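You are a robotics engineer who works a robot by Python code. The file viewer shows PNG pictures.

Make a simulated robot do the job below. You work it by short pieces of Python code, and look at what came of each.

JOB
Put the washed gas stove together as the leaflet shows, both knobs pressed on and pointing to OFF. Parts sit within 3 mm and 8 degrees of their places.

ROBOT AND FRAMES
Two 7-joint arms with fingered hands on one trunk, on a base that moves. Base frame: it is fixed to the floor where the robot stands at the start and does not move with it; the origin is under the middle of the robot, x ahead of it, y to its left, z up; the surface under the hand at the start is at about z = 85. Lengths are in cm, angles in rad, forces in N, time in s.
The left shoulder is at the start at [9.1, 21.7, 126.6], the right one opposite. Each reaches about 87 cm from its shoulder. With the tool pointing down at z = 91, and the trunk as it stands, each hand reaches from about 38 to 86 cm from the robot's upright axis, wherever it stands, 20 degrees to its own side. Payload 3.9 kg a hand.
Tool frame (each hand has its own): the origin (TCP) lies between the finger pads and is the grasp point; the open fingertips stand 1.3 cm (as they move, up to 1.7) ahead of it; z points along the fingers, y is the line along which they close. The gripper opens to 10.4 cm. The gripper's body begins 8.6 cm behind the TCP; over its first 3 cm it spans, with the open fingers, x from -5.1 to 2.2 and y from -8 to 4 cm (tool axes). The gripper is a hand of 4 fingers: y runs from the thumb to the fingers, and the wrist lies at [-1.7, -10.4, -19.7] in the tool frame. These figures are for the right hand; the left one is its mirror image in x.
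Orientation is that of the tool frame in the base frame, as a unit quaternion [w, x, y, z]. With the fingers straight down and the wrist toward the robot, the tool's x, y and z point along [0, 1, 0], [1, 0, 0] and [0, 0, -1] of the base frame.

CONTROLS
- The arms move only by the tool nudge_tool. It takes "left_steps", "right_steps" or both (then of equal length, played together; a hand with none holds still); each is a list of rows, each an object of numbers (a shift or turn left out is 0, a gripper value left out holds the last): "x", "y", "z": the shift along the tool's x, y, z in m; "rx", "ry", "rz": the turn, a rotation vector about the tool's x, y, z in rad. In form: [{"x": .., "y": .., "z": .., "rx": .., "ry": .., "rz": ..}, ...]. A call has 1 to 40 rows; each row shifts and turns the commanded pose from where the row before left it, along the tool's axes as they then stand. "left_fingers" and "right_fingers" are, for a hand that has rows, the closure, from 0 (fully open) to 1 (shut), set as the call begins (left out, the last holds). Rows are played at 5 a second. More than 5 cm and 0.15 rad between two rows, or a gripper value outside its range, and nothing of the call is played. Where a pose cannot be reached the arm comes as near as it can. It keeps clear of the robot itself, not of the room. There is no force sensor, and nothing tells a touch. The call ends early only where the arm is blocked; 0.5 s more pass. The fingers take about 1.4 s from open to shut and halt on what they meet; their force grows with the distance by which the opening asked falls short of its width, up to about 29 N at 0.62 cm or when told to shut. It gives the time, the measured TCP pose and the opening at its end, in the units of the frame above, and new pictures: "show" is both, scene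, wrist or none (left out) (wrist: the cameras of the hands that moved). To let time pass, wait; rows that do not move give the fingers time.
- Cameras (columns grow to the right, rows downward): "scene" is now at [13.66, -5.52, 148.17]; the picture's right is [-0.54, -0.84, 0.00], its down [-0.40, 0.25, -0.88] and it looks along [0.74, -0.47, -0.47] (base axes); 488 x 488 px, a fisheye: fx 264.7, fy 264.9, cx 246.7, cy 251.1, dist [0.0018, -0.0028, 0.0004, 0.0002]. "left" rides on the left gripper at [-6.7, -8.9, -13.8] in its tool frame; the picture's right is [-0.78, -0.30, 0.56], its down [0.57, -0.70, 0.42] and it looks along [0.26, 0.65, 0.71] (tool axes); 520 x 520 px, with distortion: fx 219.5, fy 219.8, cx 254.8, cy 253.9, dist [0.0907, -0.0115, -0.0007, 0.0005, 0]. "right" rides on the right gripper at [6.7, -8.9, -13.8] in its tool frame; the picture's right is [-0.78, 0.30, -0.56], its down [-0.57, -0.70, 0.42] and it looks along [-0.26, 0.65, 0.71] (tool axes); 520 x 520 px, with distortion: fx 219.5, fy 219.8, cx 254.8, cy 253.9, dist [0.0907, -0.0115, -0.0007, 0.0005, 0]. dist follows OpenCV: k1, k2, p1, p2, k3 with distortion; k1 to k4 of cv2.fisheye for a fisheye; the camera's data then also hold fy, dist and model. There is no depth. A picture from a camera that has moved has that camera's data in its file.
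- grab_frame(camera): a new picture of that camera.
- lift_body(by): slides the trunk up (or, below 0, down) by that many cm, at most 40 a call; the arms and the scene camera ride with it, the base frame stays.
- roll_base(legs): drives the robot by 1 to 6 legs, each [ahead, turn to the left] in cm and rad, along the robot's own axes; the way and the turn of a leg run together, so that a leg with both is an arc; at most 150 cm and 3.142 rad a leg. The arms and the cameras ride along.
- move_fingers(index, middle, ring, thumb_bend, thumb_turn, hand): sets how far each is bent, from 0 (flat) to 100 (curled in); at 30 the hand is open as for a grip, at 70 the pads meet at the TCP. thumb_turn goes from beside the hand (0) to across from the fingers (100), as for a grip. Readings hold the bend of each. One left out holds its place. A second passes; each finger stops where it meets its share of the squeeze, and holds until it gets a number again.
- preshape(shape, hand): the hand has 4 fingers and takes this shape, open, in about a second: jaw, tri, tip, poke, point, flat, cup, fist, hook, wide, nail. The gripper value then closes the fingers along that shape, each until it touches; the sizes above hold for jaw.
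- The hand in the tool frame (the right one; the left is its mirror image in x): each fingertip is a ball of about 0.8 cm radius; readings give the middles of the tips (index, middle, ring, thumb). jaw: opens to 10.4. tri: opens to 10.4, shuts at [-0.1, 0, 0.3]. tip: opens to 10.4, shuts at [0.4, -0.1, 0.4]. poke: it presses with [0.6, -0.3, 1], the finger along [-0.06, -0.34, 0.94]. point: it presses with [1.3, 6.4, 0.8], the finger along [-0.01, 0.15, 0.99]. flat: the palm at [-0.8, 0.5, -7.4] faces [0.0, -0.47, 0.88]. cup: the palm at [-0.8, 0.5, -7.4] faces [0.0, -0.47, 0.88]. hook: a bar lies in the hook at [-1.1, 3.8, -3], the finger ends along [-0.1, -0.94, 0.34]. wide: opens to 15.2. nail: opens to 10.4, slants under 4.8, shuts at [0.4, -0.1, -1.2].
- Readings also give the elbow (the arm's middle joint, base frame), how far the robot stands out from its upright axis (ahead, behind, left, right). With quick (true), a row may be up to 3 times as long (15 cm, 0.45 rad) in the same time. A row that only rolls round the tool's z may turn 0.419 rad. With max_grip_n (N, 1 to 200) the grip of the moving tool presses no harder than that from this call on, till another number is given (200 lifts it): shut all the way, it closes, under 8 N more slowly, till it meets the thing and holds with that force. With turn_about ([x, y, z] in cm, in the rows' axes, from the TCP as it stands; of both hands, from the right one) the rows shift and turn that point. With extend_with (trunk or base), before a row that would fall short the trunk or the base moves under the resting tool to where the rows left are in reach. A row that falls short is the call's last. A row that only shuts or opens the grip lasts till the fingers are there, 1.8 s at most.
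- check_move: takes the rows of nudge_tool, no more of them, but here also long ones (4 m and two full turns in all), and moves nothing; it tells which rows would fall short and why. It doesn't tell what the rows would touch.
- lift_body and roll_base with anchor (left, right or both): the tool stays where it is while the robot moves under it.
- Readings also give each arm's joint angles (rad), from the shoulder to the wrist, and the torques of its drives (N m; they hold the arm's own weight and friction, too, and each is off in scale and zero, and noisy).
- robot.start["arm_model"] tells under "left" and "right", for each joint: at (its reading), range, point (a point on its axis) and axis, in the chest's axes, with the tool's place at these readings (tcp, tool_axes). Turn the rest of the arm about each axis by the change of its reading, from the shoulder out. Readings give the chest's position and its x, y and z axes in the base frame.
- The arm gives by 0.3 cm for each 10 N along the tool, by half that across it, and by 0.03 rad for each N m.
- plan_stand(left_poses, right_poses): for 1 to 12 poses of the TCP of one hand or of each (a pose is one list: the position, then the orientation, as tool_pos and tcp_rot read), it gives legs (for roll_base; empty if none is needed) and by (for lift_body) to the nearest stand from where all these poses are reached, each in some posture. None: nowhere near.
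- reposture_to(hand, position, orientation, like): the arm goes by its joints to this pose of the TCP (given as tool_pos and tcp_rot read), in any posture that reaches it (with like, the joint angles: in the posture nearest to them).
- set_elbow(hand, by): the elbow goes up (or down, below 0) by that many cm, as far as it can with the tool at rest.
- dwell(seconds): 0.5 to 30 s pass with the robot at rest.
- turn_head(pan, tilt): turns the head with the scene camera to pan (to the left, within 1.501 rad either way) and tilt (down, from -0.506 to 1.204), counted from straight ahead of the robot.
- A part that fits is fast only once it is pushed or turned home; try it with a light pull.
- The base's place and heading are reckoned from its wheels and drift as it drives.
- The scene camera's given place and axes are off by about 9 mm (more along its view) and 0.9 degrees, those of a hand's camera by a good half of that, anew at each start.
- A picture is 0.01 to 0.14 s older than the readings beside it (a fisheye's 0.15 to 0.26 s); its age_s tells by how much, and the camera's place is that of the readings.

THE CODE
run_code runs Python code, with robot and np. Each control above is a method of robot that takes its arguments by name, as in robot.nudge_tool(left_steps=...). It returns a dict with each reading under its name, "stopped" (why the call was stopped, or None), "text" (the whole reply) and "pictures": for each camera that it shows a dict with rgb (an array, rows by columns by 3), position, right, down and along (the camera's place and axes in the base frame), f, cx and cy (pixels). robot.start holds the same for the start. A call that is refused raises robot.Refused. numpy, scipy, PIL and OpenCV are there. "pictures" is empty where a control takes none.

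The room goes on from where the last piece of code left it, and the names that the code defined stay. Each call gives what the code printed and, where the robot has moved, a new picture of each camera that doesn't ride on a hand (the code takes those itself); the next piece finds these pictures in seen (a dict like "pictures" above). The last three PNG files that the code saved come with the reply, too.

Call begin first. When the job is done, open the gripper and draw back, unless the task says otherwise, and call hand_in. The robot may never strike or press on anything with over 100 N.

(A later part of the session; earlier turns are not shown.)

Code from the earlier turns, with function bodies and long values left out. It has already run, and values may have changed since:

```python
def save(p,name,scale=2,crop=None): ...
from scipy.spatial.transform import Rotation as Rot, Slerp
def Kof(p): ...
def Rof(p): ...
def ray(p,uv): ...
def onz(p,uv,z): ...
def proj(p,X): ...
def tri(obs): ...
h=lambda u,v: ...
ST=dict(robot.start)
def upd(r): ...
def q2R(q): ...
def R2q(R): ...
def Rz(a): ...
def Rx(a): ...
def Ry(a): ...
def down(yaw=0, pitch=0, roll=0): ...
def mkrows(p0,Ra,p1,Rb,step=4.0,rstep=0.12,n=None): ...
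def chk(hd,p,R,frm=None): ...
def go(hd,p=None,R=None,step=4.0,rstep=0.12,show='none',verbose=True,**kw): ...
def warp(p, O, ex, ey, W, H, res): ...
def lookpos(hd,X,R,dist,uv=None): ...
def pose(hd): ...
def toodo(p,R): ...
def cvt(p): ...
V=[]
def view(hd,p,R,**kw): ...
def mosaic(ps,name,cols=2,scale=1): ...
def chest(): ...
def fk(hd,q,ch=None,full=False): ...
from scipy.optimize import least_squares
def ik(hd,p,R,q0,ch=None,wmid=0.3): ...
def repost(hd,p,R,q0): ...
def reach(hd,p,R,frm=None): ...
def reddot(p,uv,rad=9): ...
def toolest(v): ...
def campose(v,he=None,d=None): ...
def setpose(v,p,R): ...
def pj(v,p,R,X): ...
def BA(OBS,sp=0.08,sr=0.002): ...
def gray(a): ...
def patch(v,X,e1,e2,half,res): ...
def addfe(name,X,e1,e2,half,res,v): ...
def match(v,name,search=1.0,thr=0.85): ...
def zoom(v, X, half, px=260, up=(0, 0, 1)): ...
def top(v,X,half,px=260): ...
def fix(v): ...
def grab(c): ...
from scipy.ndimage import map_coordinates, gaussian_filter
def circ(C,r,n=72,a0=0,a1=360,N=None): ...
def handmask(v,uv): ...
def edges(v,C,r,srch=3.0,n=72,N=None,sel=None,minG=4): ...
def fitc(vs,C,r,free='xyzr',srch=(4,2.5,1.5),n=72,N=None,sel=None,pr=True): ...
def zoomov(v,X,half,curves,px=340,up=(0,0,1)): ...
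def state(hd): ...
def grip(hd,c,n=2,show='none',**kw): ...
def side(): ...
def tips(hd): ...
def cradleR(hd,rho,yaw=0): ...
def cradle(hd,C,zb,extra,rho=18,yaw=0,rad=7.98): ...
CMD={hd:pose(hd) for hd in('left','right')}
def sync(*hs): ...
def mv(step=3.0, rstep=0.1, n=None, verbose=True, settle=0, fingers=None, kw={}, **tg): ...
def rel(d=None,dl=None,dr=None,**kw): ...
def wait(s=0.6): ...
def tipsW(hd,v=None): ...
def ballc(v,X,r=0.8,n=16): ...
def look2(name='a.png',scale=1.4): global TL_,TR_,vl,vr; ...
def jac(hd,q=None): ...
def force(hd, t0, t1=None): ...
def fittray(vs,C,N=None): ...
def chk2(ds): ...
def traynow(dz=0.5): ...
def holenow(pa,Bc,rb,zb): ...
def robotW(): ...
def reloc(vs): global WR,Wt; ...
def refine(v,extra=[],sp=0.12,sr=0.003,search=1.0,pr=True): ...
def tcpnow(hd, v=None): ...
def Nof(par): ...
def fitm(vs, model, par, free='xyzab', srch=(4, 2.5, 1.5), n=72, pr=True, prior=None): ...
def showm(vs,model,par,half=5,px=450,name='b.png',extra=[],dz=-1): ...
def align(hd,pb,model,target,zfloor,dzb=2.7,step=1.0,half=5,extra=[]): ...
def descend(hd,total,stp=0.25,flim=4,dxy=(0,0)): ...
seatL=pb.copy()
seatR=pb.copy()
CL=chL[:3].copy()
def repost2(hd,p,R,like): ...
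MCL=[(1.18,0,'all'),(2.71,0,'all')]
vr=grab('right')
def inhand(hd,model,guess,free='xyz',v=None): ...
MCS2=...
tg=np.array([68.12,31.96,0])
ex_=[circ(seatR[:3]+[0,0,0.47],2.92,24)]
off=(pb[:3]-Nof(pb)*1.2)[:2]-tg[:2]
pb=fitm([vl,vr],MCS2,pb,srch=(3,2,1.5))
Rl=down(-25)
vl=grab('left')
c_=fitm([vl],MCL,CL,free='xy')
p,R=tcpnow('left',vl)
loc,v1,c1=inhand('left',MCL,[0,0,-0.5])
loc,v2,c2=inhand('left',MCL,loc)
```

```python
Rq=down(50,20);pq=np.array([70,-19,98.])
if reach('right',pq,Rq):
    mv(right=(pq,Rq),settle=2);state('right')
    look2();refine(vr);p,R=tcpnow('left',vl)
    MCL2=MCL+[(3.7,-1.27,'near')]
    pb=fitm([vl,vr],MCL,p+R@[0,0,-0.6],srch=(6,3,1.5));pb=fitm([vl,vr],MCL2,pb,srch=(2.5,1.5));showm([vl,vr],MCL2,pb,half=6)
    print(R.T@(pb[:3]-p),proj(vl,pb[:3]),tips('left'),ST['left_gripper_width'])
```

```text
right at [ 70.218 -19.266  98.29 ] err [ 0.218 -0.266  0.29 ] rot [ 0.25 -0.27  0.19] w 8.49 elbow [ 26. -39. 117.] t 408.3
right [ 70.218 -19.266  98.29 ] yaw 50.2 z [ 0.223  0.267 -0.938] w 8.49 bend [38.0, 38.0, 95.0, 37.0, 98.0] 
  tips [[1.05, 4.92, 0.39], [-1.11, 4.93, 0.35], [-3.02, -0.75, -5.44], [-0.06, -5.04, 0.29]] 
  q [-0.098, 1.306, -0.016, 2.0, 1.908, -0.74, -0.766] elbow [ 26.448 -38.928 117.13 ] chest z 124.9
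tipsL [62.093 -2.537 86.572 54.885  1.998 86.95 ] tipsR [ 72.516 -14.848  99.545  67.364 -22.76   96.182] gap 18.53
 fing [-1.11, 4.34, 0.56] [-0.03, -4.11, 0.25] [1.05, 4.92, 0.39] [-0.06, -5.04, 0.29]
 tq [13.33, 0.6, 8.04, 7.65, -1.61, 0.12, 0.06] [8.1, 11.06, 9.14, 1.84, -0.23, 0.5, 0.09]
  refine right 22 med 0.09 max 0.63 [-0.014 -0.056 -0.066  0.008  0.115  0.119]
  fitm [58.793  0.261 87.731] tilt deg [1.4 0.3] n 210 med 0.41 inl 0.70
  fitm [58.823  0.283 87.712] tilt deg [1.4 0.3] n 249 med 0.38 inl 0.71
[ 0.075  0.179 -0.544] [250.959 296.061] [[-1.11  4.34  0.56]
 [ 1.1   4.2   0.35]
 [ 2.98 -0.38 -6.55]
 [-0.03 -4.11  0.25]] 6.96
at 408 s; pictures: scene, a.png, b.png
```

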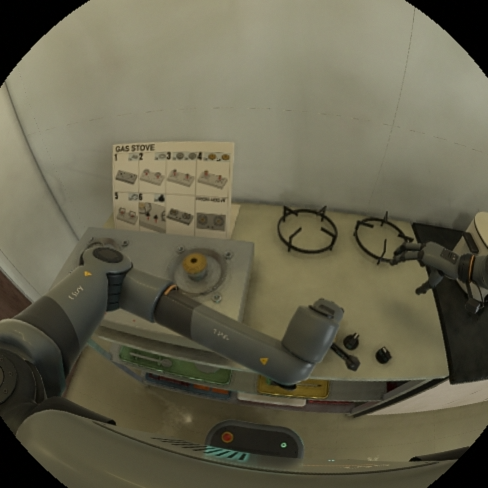

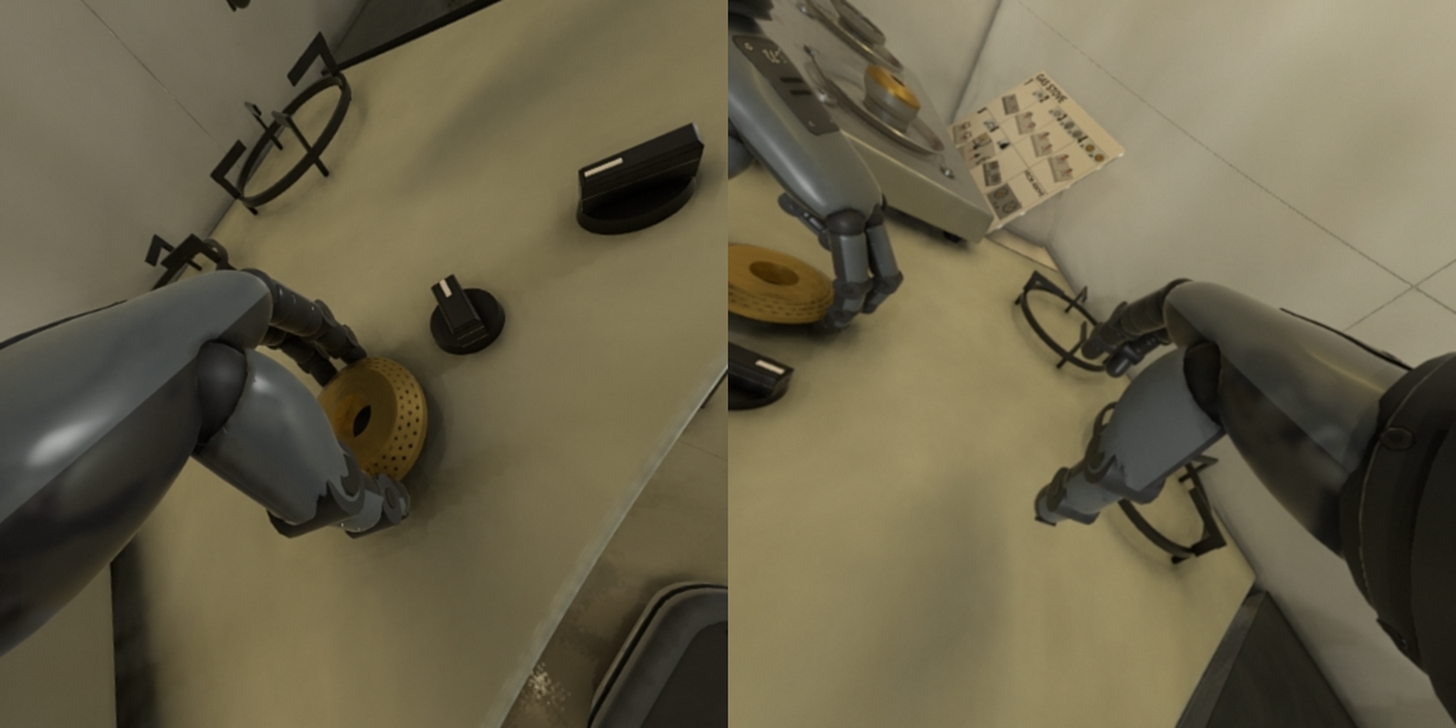

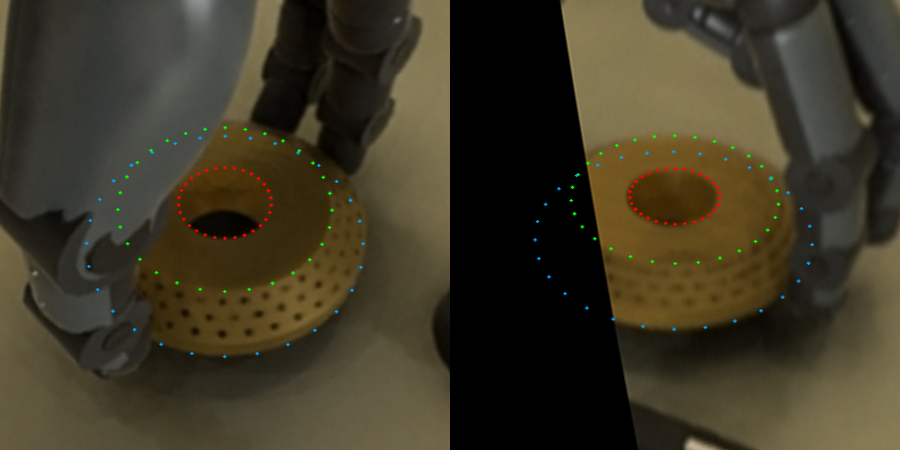

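```python
print(reach('left',[68,63,100],down(0),frm=[([58.6,0.4,102],Rl),([62,30,103],down(-15))]))
rel(dl=[0,0,15],step=2.5)
v=grab('left');print(fitm([v],MCL,np.r_[tcpnow('left',v)[0]+tcpnow('left',v)[1]@[0.075,0.18,-0.54]],free='xy',pr=False)[:3]-tcpnow('left',v)[0],ST['left_gripper_width'])
mv(left=([62,30,103],down(-15)),step=2.5);mv(left=([67.8,63,100.5],down(0)),step=2.5,settle=1)
Rw=down(58,28);pw=np.array([69,45,102.])
mv(right=([70,10,107],down(30,15)));mv(right=(pw,Rw),settle=2)
look2();refine(vl);refine(vr);p,R=tcpnow('left',vl)
pb=fitm([vl,vr],MCL,p+R@[0.075,0.18,-0.54],srch=(4,3,1.5));pb=fitm([vl,vr],MCL2,pb,srch=(2.5,1.5));showm([vl,vr],MCL2,pb,half=6,dz=-2,extra=[circ(seatL[:3]+[0,0,0.5],3.7,24)])
print(R.T@(pb[:3]-p));state('left');state('right')
```

```text
True
  left at [ 58.658   0.469 102.18 ] err [ 0.146  0.013 -0.228] rot [0.16 0.16 0.1 ] w 6.99 elbow [ 53.  41. 117.] t 410.1
[ 0.176 -0.009  0.539] 6.99
  left at [ 62.124  29.913 102.96 ] err [ 0.124 -0.087 -0.04 ] rot [-0.07 -0.09 -0.13] w 6.99 elbow [30. 39. 97.] t 413.0
  left at [ 67.729  62.725 100.48 ] err [-0.071 -0.275 -0.02 ] rot [0.22 0.13 0.06] w 6.97 elbow [ 32.  49. 101.] t 416.5
  right at [ 70.194  10.142 107.13 ] err [0.194 0.142 0.13 ] rot [ 0.05 -0.13  0.04] w 8.49 elbow [ 44. -28. 109.] t 419.3
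  right at [ 68.799  44.979 102.47 ] err [-0.201 -0.021  0.47 ] rot [-0.08 -0.09  0.06] w 8.49 elbow [ 50.  -4. 109.] t 422.6
tipsL [ 72.149  61.702  99.892  63.708  62.71  100.203] tipsR [ 70.304  49.389 104.361  66.584  41.293  99.774] gap 16.87
 fing [-1.05, 4.33, 0.54] [-0.03, -4.11, 0.25] [1.05, 4.92, 0.39] [-0.06, -5.04, 0.29]
 tq [9.98, 11.49, 2.91, 9.25, -0.58, 0.96, 0.07] [12.61, -2.83, 7.58, 5.12, -1.06, 0.69, 0.09]
  refine left 14 med 0.09 max 0.90 [-0.053 -0.004 -0.001  0.064  0.002  0.015]
  refine right 7 med 0.08 max 0.22 [ 0.033  0.057 -0.056  0.053  0.039 -0.048]
  fitm [ 67.899  62.661 101.002] tilt deg [ 1.4 -3.3] n 247 med 0.18 inl 0.91
  fitm [ 67.907  62.67  100.998] tilt deg [ 1.4 -3.4] n 296 med 0.25 inl 0.82
[-0.084  0.142 -0.548]
left [ 67.735  62.783 100.44 ] yaw 0.1 z [-0.002  0.004 -1.   ] w 7.07 bend [41.0, 45.0, 100.0, 46.0, 99.0] 
  tips [[-1.05, 4.33, 0.54], [1.12, 4.08, 0.4], [2.98, -0.38, -6.55], [-0.03, -4.11, 0.25]] 
  q [0.152, 0.52, 0.531, 1.915, 0.642, -1.641, -0.216] elbow [ 32.11   49.506 101.22 ] chest z 124.82
right [ 68.799  44.979 102.47 ] yaw 58.1 z [ 0.25   0.397 -0.883] w 8.49 bend [38.0, 38.0, 95.0, 37.0, 98.0] 
  tips [[1.05, 4.92, 0.39], [-1.11, 4.93, 0.35], [-3.02, -0.75, -5.44], [-0.06, -5.04, 0.29]] 
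  q [0.969, 0.009, -1.155, 1.443, 0.244, -0.707, 0.719] elbow [ 49.662  -4.018 108.93 ] chest z 124.82
at 423 s; pictures: scene, a.png, b.png
```

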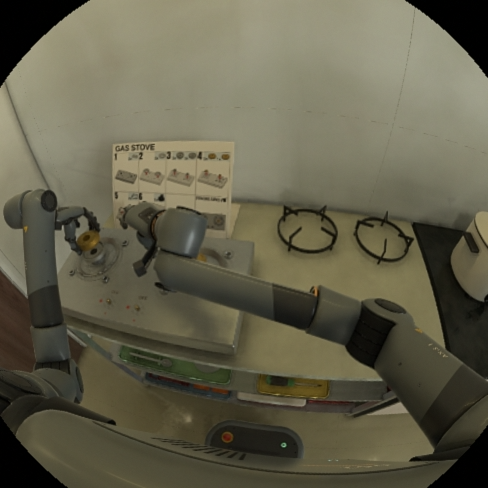

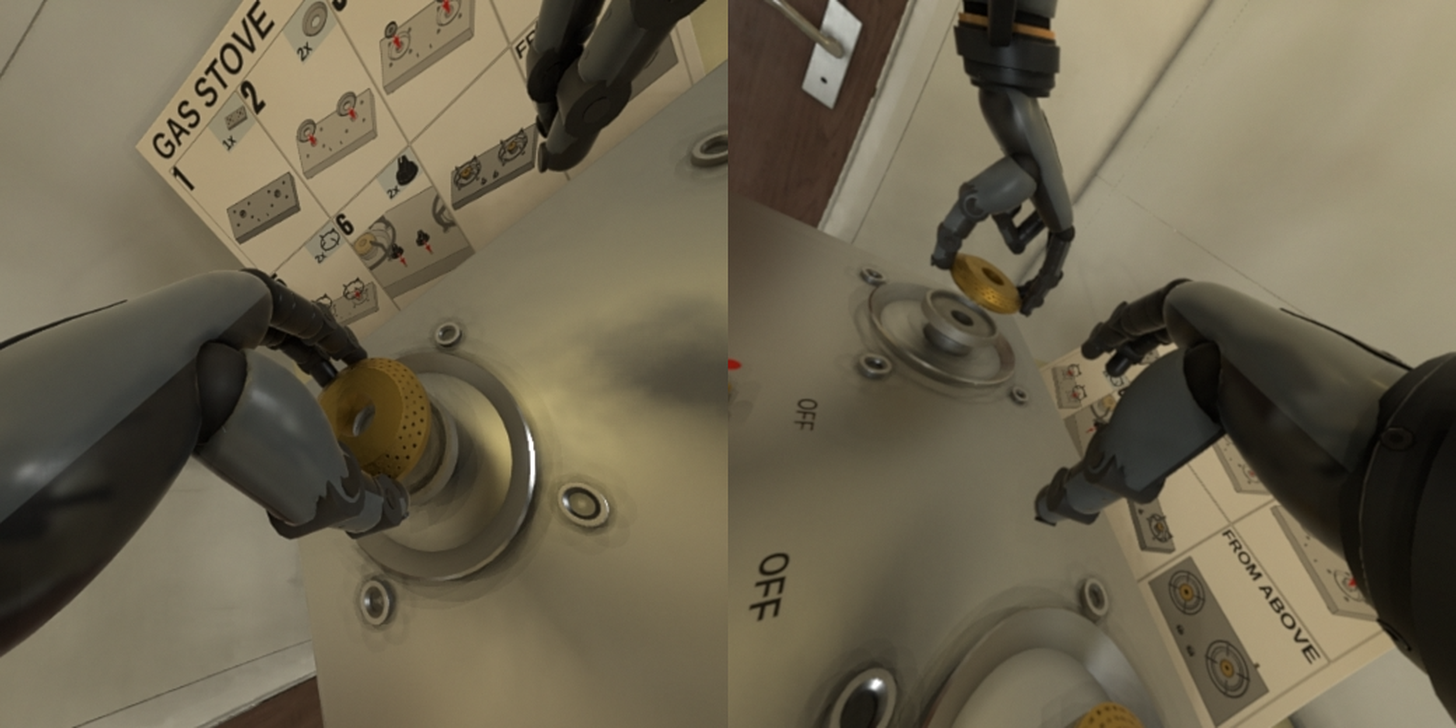

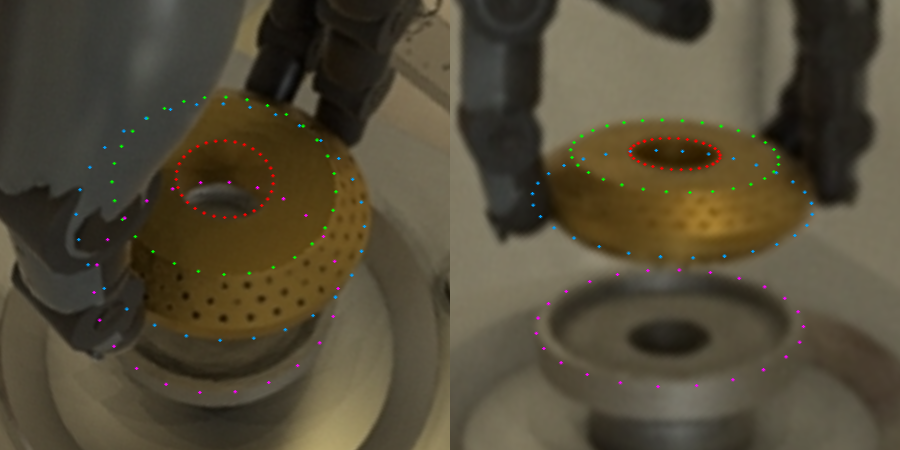

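```python
def level(hd,pb,gain=1.0,yaw=0):
    N=Nof(pb);ax=np.cross(N,[0,0,1.]);D=Rz(yaw)@Rot.from_rotvec(ax*gain).as_matrix()
    p,R=CMD[hd];c=pb[:3];mv(**{hd:(c+D@(p-c),D@R)},rstep=0.03,settle=1)
    pb=pb.copy();N2=D@N;pb[3:]=N2[:2]/N2[2];return pb
tg=np.array([67.92,63.01,0]);ex_=[circ(seatL[:3]+[0,0,0.5],3.7,24)]
pb=level('left',pb,0.9)
pb=align('left',pb,MCL2,tg,98.4,dzb=1.7,step=0.8,extra=ex_,half=6)
pb=align('left',pb,MCL2,tg,97.95,dzb=1.7,step=0.6,extra=ex_,half=6)
```

```text
left at [ 67.735  63.092 100.45 ] err [-0.076  0.119 -0.031] rot [ 0.27 -0.11  0.13] w 6.98 elbow [ 32.  49. 101.] t 423.7
  left at [67.845 63.353 97.82 ] err [ 0.017  0.047 -0.063] rot [ 0.27 -0.11  0.13] w 6.96 elbow [ 32.  49. 101.] t 425.4
tipsL [72.25  62.229 97.448 63.804 63.244 97.499] tipsR [ 70.31   49.37  104.378  66.598  41.275  99.781] gap 17.41
 fing [-1.05, 4.33, 0.54] [-0.03, -4.11, 0.25] [1.05, 4.92, 0.39] [-0.06, -5.04, 0.29]
 tq [9.9, 12.05, 2.29, 9.95, -0.4, 0.94, 0.0] [13.09, -3.32, 7.63, 4.96, -1.01, 0.69, 0.07]
  refine left 14 med 0.09 max 1.06 [-0.053 -0.018  0.028  0.045 -0.029 -0.016]
  refine right 8 med 0.11 max 0.28 [ 0.     0.085 -0.023  0.014  0.08  -0.096]
  fitm [67.955 63.2   98.502] tilt deg [0.1 0.1] n 290 med 0.14 inl 0.87
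  off [0.032 0.188]
  left at [67.858 63.182 97.5  ] err [0.063 0.065 0.169] rot [ 0.27 -0.11  0.13] w 6.98 elbow [ 32.  48. 100.] t 426.5
tipsL [72.243 62.077 97.074 63.798 63.095 97.123] tipsR [ 70.306  49.368 104.378  66.594  41.273  99.781] gap 17.27
 fing [-1.05, 4.33, 0.54] [-0.03, -4.11, 0.25] [1.05, 4.92, 0.39] [-0.06, -5.04, 0.29]
 tq [10.67, 11.26, 2.62, 9.72, -0.45, 0.99, 0.11] [13.08, -3.39, 7.55, 4.94, -1.03, 0.69, 0.05]
  refine left 14 med 0.10 max 1.22 [-0.063 -0.047 -0.013  0.053  0.006 -0.048]
  refine right 8 med 0.11 max 0.28 [ 0.005  0.086 -0.022  0.013  0.079 -0.097]
  fitm [67.933 63.025 98.069] tilt deg [0.2 0.6] n 300 med 0.13 inl 0.88
  off [0.008 0.002]
at 427 s; pictures: scene, a.png, b.png
```

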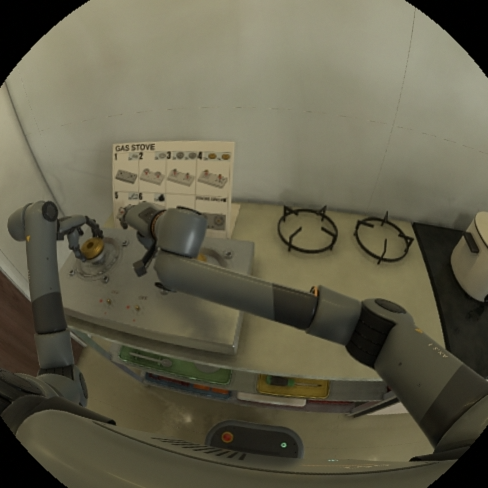

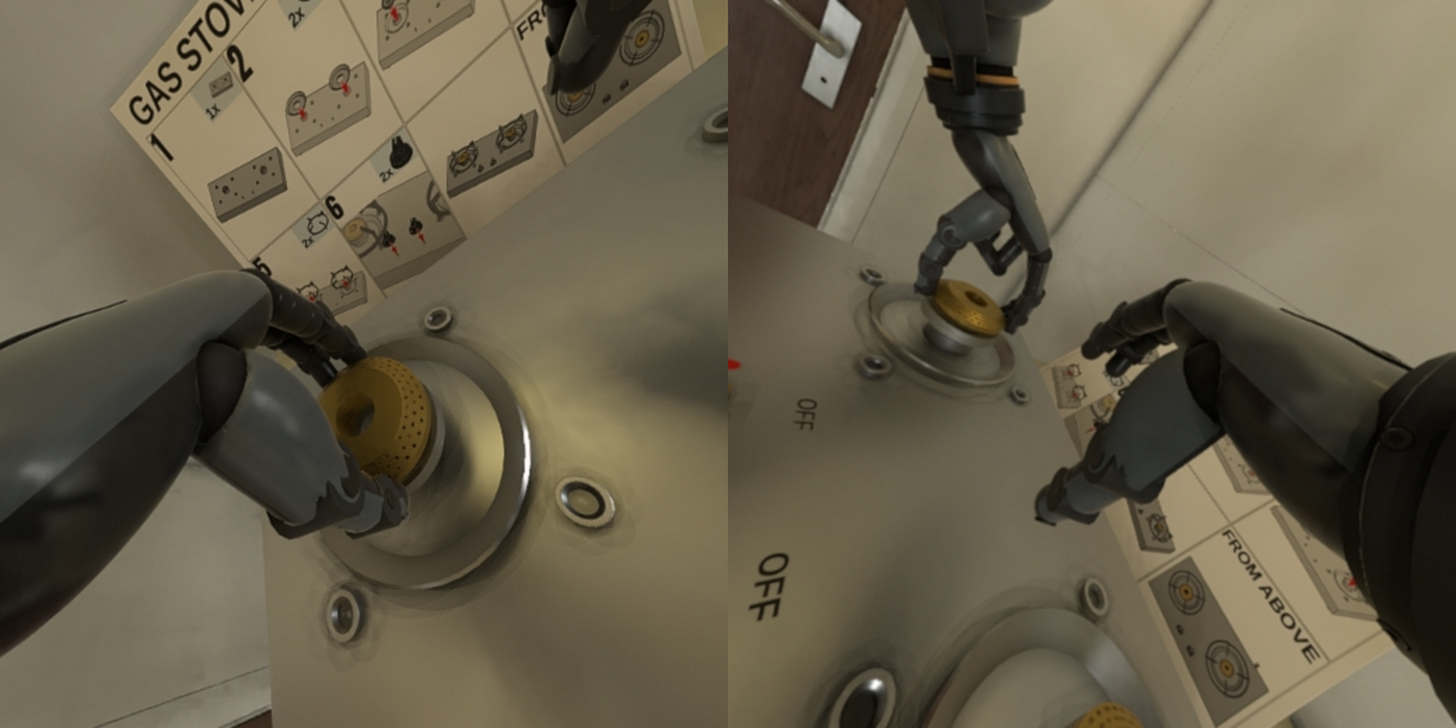

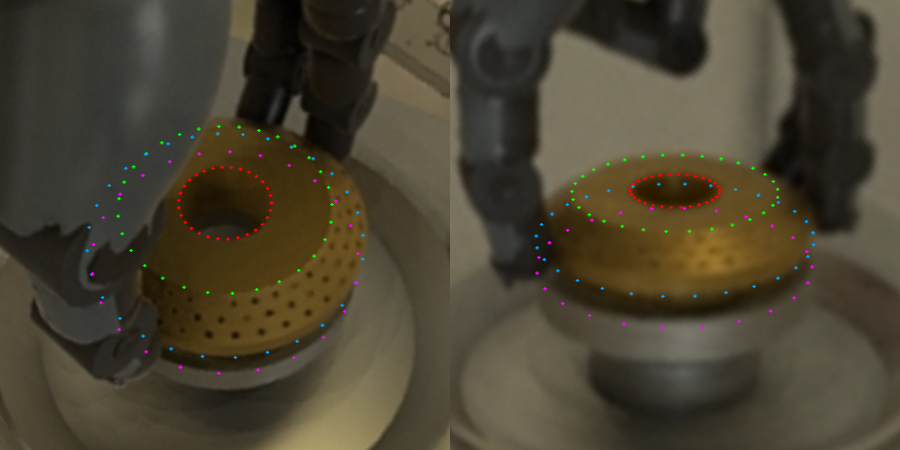

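```python
descend('left',1.3,stp=0.2,flim=4)
look2(None);refine(vl);refine(vr);pb[2]=tcpnow('left',vl)[0][2]+0.55;pb=fitm([vl,vr],MCL2,pb,srch=(3,2,1.5))
if pb[2]<97.4:
    rel(dl=[0,0,0.12],n=1,verbose=False);grip('left',0.08,3);rel(dl=[0,0,7],step=1.5,settle=2)
    look2();refine(vl);refine(vr);pb=fitm([vl,vr],MCL2,pb,srch=(3,2,1.5));capL=pb.copy()
showm([vl,vr],MCL2,pb,half=6)
```

```text
down 0.20 meas 0.32 F [0.1 0.2 0.3] w 7.05
  down 0.40 meas 0.51 F [-0.4  0.3 -0.6] w 6.97
  down 0.60 meas 0.68 F [-0.6 -0.4 -0.3] w 7.04
  down 0.80 meas 0.90 F [ 0.1 -0.1 -3.9] w 7.03
  down 1.00 meas 0.93 F [-0.7 -1.  -5.7] w 7.08
tipsL [72.144 61.882 96.213 63.85  63.108 96.275] tipsR [ 70.248  49.369 104.401  66.537  41.282  99.789] gap 17.17
 fing [-1.18, 4.3, 0.59] [0.04, -3.99, 0.29] [1.05, 4.92, 0.39] [-0.06, -5.04, 0.29]
 tq [7.94, 9.31, 1.47, 7.81, -0.24, 0.28, 0.02] [12.91, -3.43, 7.59, 4.9, -1.03, 0.68, 0.04]
  refine left 13 med 0.09 max 1.30 [-0.053 -0.009  0.009  0.091 -0.016  0.   ]
  refine right 8 med 0.10 max 0.25 [-0.023  0.028  0.005 -0.025  0.029 -0.117]
  fitm [67.893 63.017 97.342] tilt deg [0.3 0.8] n 299 med 0.12 inl 0.92
  left at [ 67.893  63.154 103.5  ] err [0.098 0.037 0.049] rot [ 0.27 -0.11 -0.03] w 9.2 elbow [ 34.  50. 102.] t 435.4
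tipsL [ 73.494  61.917 103.29   62.385  63.094 103.121] tipsR [ 70.289  49.337 104.363  66.554  41.256  99.759] gap 17.21
 fing [-1.19, 5.54, 0.39] [-0.02, -5.57, 0.24] [1.05, 4.92, 0.39] [-0.06, -5.04, 0.29]
 tq [9.91, 10.93, 2.13, 8.11, -0.43, 0.75, 0.08] [13.06, -3.3, 7.6, 4.98, -1.01, 0.68, 0.04]
  refine left 17 med 0.10 max 0.77 [-0.028 -0.015 -0.021  0.102  0.008  0.018]
  refine right 7 med 0.09 max 0.24 [ 0.045  0.084 -0.043 -0.009  0.017  0.035]
  fitm [67.911 63.062 97.297] tilt deg [-0.1  0.7] n 309 med 0.27 inl 0.87
at 435 s; pictures: scene, a.png, b.png
```

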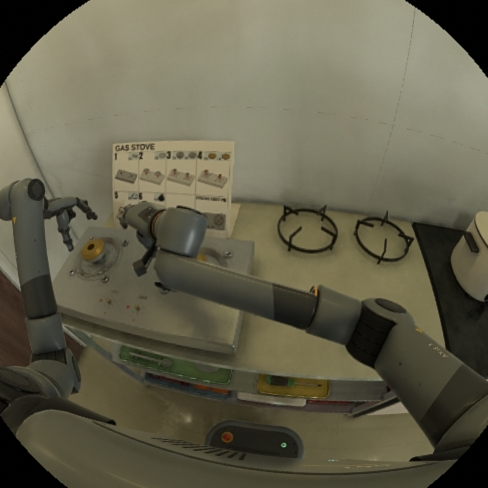

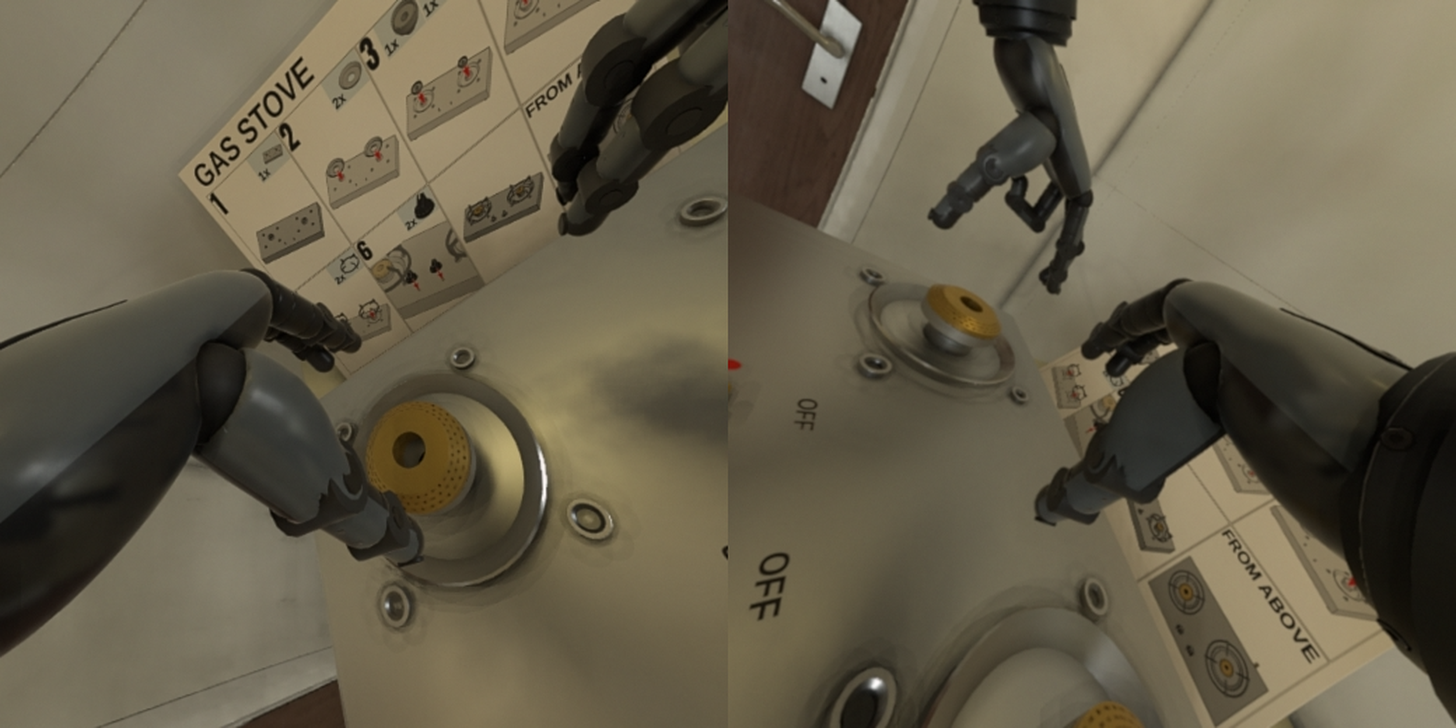

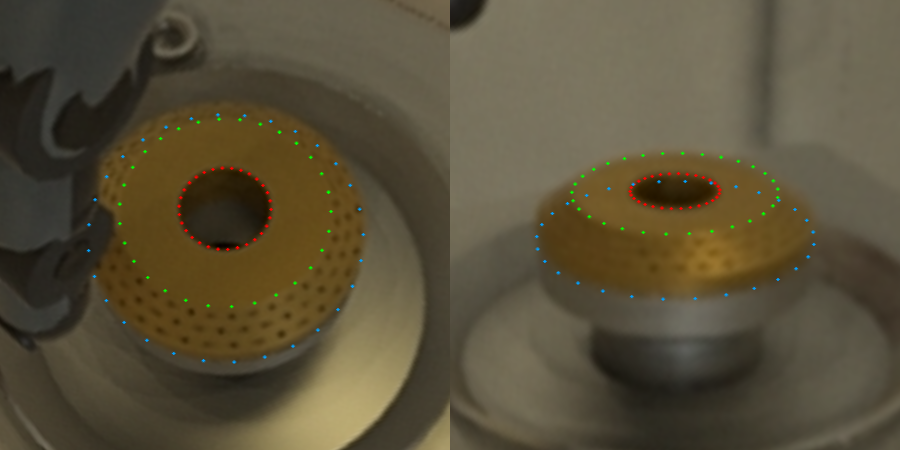

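```python
mv(right=([70,15,108],down(30,15)),left=([66,58,108],down(0)))
SV=[]
def view2(hd,p,R,**kw):
    if not reach(hd,p,R): return None
    mv(**{hd:(p,R)},settle=2,**kw);v=grab(hd);refine(v);SV.append(v);return v
view2('right',[80,-4,99],down(20,0))
view2('right',[84,-22,98],down(15,0))
view2('right',[76,-22,95],down(0,12))
r=upd(robot.set_elbow(hand='left',by=14));state('left')
mv(left=([72,30,108],down(-15)))
view2('left',[82,15,100],down(-15,0))
mosaic(SV,'a.png',cols=2,scale=1.3)
```

```text
right at [ 70.005  14.93  107.98 ] err [ 0.005 -0.07  -0.02 ] rot [-0.08 -0.01  0.52] w 8.49 elbow [ 46. -23. 108.] t 438.2
  left at [ 66.223  57.976 108.18 ] err [ 0.223 -0.024  0.18 ] rot [-0.06 -0.1   0.06] w 9.2 elbow [ 32.  52. 103.] t 438.2
  right at [80.204 -3.895 99.21 ] err [0.204 0.105 0.21 ] rot [ 0.27 -0.24  0.35] w 8.49 elbow [ 43. -29. 111.] t 440.4
  refine right 1 med 0.04 max 0.04 [-0.046  0.006 -0.032 -0.032  0.059  0.059]
  right at [ 84.398 -21.907  97.98 ] err [ 0.398  0.093 -0.02 ] rot [0.1  0.21 0.47] w 8.49 elbow [ 40. -33. 113.] t 442.7
  refine: no marks
  right at [ 76.577 -21.953  94.93 ] err [ 0.577  0.047 -0.07 ] rot [ 0.04 -0.04  0.5 ] w 8.49 elbow [ 29. -35. 110.] t 444.2
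  refine: no marks
left [ 66.095  57.872 108.29 ] yaw 0.2 z [-0.001  0.006 -1.   ] w 9.2 bend [33.0, 33.0, 95.0, 36.0, 98.0] 
  tips [[-1.19, 5.54, 0.39], [1.11, 5.69, 0.42], [2.98, -0.67, -5.43], [-0.02, -5.57, 0.24]] 
  q [-0.3, 1.253, 0.471, 2.14, 1.192, -1.26, 0.34] elbow [ 22.076  61.865 117.08 ] chest z 124.89
  left at [ 72.009  29.982 107.87 ] err [ 0.009 -0.018 -0.13 ] rot [ 0.41 -0.05  0.28] w 9.2 elbow [ 39.  59. 117.] t 448.4
  left at [82.303 15.052 99.64 ] err [ 0.303  0.052 -0.36 ] rot [ 0.41 -0.05  0.28] w 9.19 elbow [ 50.  45. 113.] t 450.4
  refine left 5 med 0.23 max 1.12 [-0.092 -0.137 -0.03   0.017  0.022  0.106]
at 450 s; pictures: scene, a.png
```

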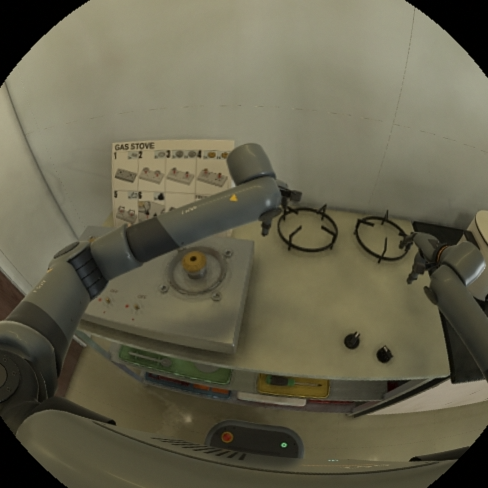

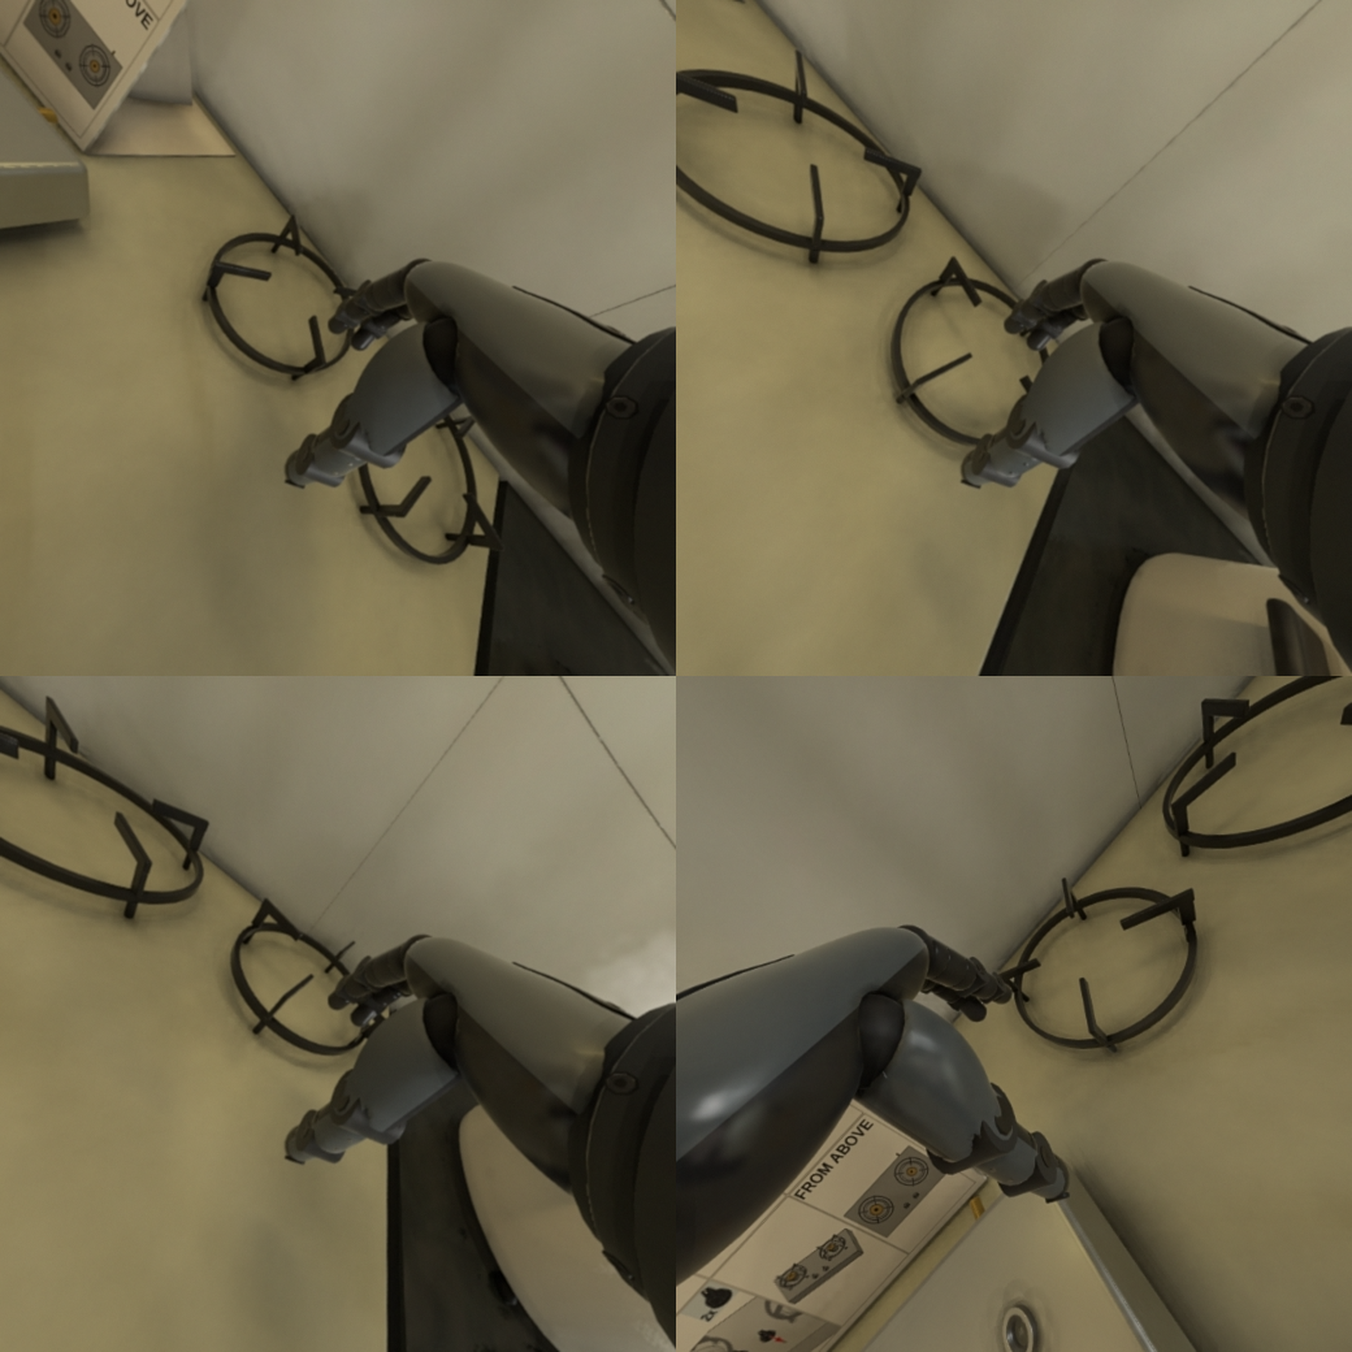

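```python
g=lambda u,v:((u%676)/1.3,(v%676)/1.3)
A,B,C_,D_=SV
# support 1 feet
f1=tri([(A,g(294,380)),(B,g(814,263)),(C_,g(129,918)),(D_,g(1193,939))]);print('near-right foot',f1)
print('near-right top',tri([(A,g(325,362)),(B,g(820,220)),(C_,g(148,862)),(D_,g(1193,890))]))
print('near-right tip',tri([(A,g(314,316)),(B,g(814,165)),(C_,g(117,813)),(D_,g(1122,922))]))
print('far-left foot',tri([(A,g(275,251)),(B,g(798,124)),(C_,g(49,778))]))
print('far-left top',tri([(A,g(292,215)),(B,g(798,51)),(C_,g(51,697))]))
print('near-left foot',tri([(A,g(204,299)),(D_,g(1116,1051))]))
print('near-left tip',tri([(A,g(271,273)),(D_,g(1082,978)),(B,g(737,97))]))
print('sup2 near foot',tri([(A,g(360,512)),(B,g(897,403)),(C_,g(255,1033)),(D_,g(1186,855))]))
print('sup2 near tip',tri([(A,g(429,476)),(B,g(970,355)),(C_,g(311,977)),(D_,g(1233,753))]))
print('sup2 left top',tri([(B,g(952,257)),(C_,g(267,898)),(D_,g(1203,700))]))
print('sup2 left foot',tri([(B,g(934,296)),(C_,g(248,941)),(D_,g(1208,767))]))
mosaic([zoom(B,f1[0]+[1,1,3],5,500),zoom(C_,f1[0]+[1,1,3],5,500),zoom(D_,f1[0]+[1,1,3],5,500)],'b.png',cols=3)
```

```text
near-right foot (array([87.289, -3.2  , 84.96 ]), [0.07, 0.03, 0.05, 0.04])
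near-right top (array([86.995, -3.522, 91.414]), [0.2, 0.15, 0.04, 0.05])
near-right tip (array([89.991,  0.94 , 91.453]), [0.04, 0.09, 0.1, 0.05])
far-left foot (array([97.828, 12.022, 85.036]), [0.31, 0.2, 0.14])
far-left top (array([98.095, 12.607, 91.522]), [0.13, 0.01, 0.13])
near-left foot (array([84.737,  9.734, 85.256]), [0.09, 0.09])
near-left tip (array([88.988,  7.029, 91.529]), [0.06, 0.13, 0.11])
sup2 near foot (array([ 88.344, -17.332,  81.895]), [4.14, 3.59, 2.0, 9.27])
sup2 near tip (array([ 92.683, -19.928,  88.519]), [2.24, 1.84, 0.19, 3.55])
sup2 left top (array([ 91.622, -12.054,  95.724]), [0.71, 2.17, 2.84])
sup2 left foot (array([ 91.586, -12.759,  90.619]), [0.83, 2.27, 3.03])
at 450 s; pictures: b.png
```

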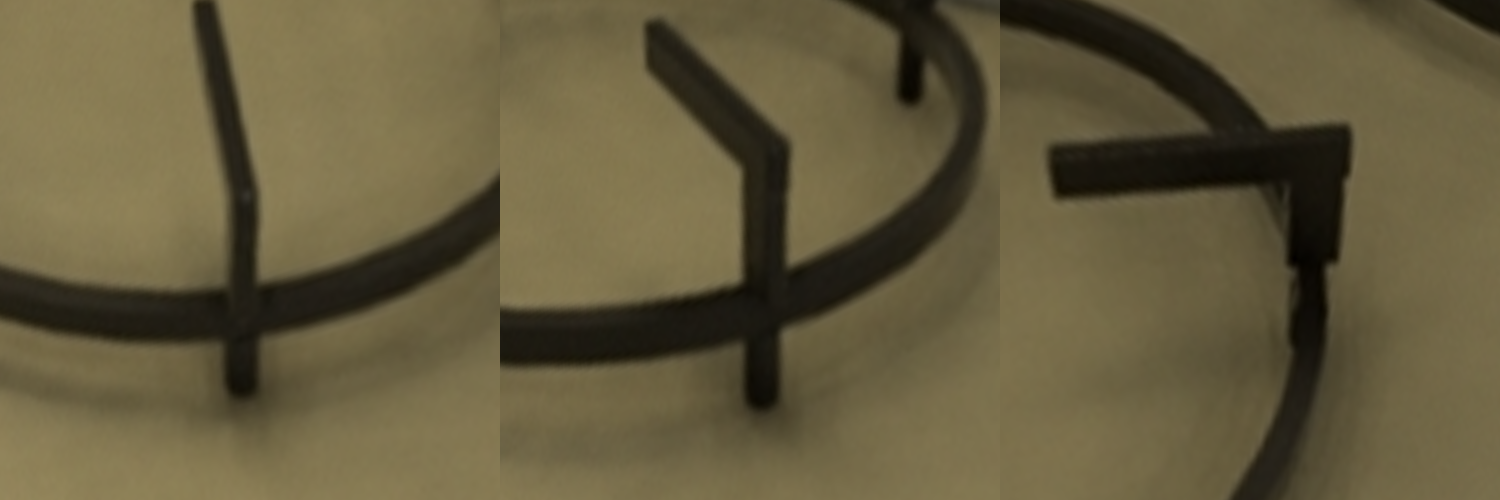

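```python
SP=dict(hr=2.0,ha=5.95,R=9.25)
def supmodel(sp=SP):
    P_=[];T_=[];W_=[];K_=[]
    for a in np.arange(0,360,6.):
        if min(a%90,90-a%90)<8: continue
        c,s=np.cos(np.radians(a)),np.sin(np.radians(a));P_.append([sp['R']*c,sp['R']*s,sp['hr']]);T_.append([-s,c,0]);K_.append(0)
    for a in(0,90,180,270):
        c,s=np.cos(np.radians(a)),np.sin(np.radians(a))
        for r in np.arange(5.0,8.3,0.6): P_.append([r*c,r*s,sp['ha']]);T_.append([c,s,0]);K_.append(1)
        for z in(3.1,3.7,4.3,4.9): P_.append([sp['R']*c,sp['R']*s,z]);T_.append([0,0,1]);K_.append(2)
        for z in(0.4,0.7,1.0): P_.append([sp['R']*c,sp['R']*s,z]);T_.append([0,0,1]);K_.append(3)
    return np.array(P_),np.array(T_),np.array(K_)
def supR(par): return Rot.from_rotvec([par[4],par[5],0]).as_matrix()@Rz(par[3])
def ridge(v,X,T,srch,dark=62):
    if 'gr' not in v: v['gr']=gaussian_filter(v['rgb'].astype('f4').mean(2),0.5)
    c=(X-v['position'])@Rof(v);vis=(c[:,2]>3)&(np.hypot(c[:,0],c[:,1])<1.7*c[:,2])
    uv=pj(v,v['position'],Rof(v),X);u2=pj(v,v['position'],Rof(v),X+0.1*T);tg=u2-uv;ln=np.linalg.norm(tg,axis=1);tg/=ln[:,None]+1e-9;nr=np.c_[tg[:,1],-tg[:,0]]
    E=[];I=[]
    for i in range(len(X)):
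        if not vis[i] or uv[i].min()<10 or uv[i].max()>509: continue
        sc=v['f']/c[i,2]
        if ln[i]<0.03*sc: continue
        wmax=1.35*sc*(1+0.3*(c[i,0]**2+c[i,1]**2)/c[i,2]**2)+1.5;L_=srch+wmax/2+3;s=np.arange(-L_,L_,0.25)
        pr=map_coordinates(v['gr'],[uv[i,1]+s*nr[i,1],uv[i,0]+s*nr[i,0]],order=1,mode='nearest')
        best=None;lo=pr[np.abs(s)<=srch+1].min();hi=np.percentile(pr,80)
        if lo>dark or hi-lo<20: continue
        th_=(lo+hi)/2;m=pr<th_;d=np.diff(m.astype(int));st=np.where(d==1)[0];en=np.where(d==-1)[0]
        for a in st:
            b=en[en>a]
            if not len(b): continue
            b=b[0];sa=s[a]+0.25*(pr[a]-th_)/(pr[a]-pr[a+1]);sb=s[b]+0.25*(pr[b]-th_)/(pr[b]-pr[b+1]);w=sb-sa;mid=(sa+sb)/2
            if w<wmax and w>0.2*sc and abs(mid)<srch and(best is None or abs(mid)<abs(best)): best=mid
        if best is not None: E.append(uv[i]+best*nr[i]);I.append(i)
    return np.array(E).reshape(-1,2),nr[I],np.array(I,int)
def fitsup(vs,par,free=(0,1,3),srch=(8,4,2),dims=False,pr=True):
    par=np.array(list(par)+[0,0],float)[:6];ix=list(free)
    for sr in srch:
        P_,T_,K_=supmodel();R=supR(par);Es=[ridge(v,P_@R.T+par[:3],T_@R.T,sr) for v in vs]
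        def f(x):
            p=par.copy();p[ix]=x[:len(ix)];sp=dict(SP)
            if dims: sp.update(hr=x[-3],ha=x[-2],R=x[-1])
            X=supmodel(sp)[0]@supR(p).T+p[:3]
            return np.concatenate([((pj(v,v['position'],Rof(v),X[I])-e)*nr).sum(1) for v,(e,nr,I) in zip(vs,Es) if len(I)])
        x0=np.r_[par[ix],[SP['hr'],SP['ha'],SP['R']] if dims else []]
        s=least_squares(f,x0,loss='cauchy',f_scale=max(0.5,sr/4),x_scale=np.r_[np.array([1,1,1,6,.1,.1])[ix],[1,1,1] if dims else []]);par[ix]=s.x[:len(ix)]
        if dims: SP.update(hr=s.x[-3],ha=s.x[-2],R=s.x[-1])
    if pr: print('  sup',par[:4],'tilt',np.degrees(par[4:]).round(1),'n',[len(e[2]) for e in Es],'med %.2f'%np.median(np.abs(s.fun)),'inl %.2f'%np.mean(np.abs(s.fun)<0.8),SP if dims else '')
    return par
def feet(par): return (Rz(0)@np.array([[9.25,0,0],[0,9.25,0],[-9.25,0,0],[0,-9.25,0]]).T).T@supR(par).T+par[:3]
def showsup(vs,par,name='b.png',px=600,extra=[],half=13):
    X=supmodel()[0]@supR(par).T+par[:3];mosaic([zoomov(v,par[:3]+[0,0,3],half,[X,feet(par)]+extra,px) for v in vs],name,cols=2)
s1=fitsup(SV,[92.56,4.41,85.05,55.3],dims=True)
ft=tri([(B,g(897,403)),(C_,g(255,1033)),(A,g(360,512))]);tp_=tri([(B,g(970,355)),(C_,g(311,977)),(A,g(429,476))]);print(ft,tp_)
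d=tp_[0]-ft[0];yw=np.degrees(np.arctan2(d[1],d[0]));c=ft[0]+9.25*np.array([np.cos(np.radians(yw)),np.sin(np.radians(yw)),0])
s2=fitsup(SV+[V[12],V[14]],[c[0],c[1],85.05,yw])
X1=supmodel()[0]@supR(s1).T+s1[:3];X2=supmodel()[0]@supR(s2).T+s2[:3]
mosaic([zoomov(v,s[:3]+[0,0,3],13,[X,feet(s)],600) for v,s,X in((D_,s1,X1),(A,s1,X1),(B,s2,X2),(V[12],s2,X2))],'b.png')
```

```text
sup [92.574  4.583 85.05  55.396] tilt [0. 0.] n [65, 63, 55, 72] med 0.22 inl 0.91 {'hr': np.float64(2.411549767266272), 'ha': np.float64(5.927352222593481), 'R': np.float64(9.182514712164433)}
(array([ 83.507, -18.146,  85.134]), [0.08, 0.07, 0.06]) (array([ 88.701, -19.389,  91.095]), [0.09, 0.06, 0.13])
  sup [ 92.698 -20.385  85.05  -14.545] tilt [0. 0.] n [49, 46, 72, 41, 67, 75] med 0.32 inl 0.85
at 450 s; pictures: b.png
```

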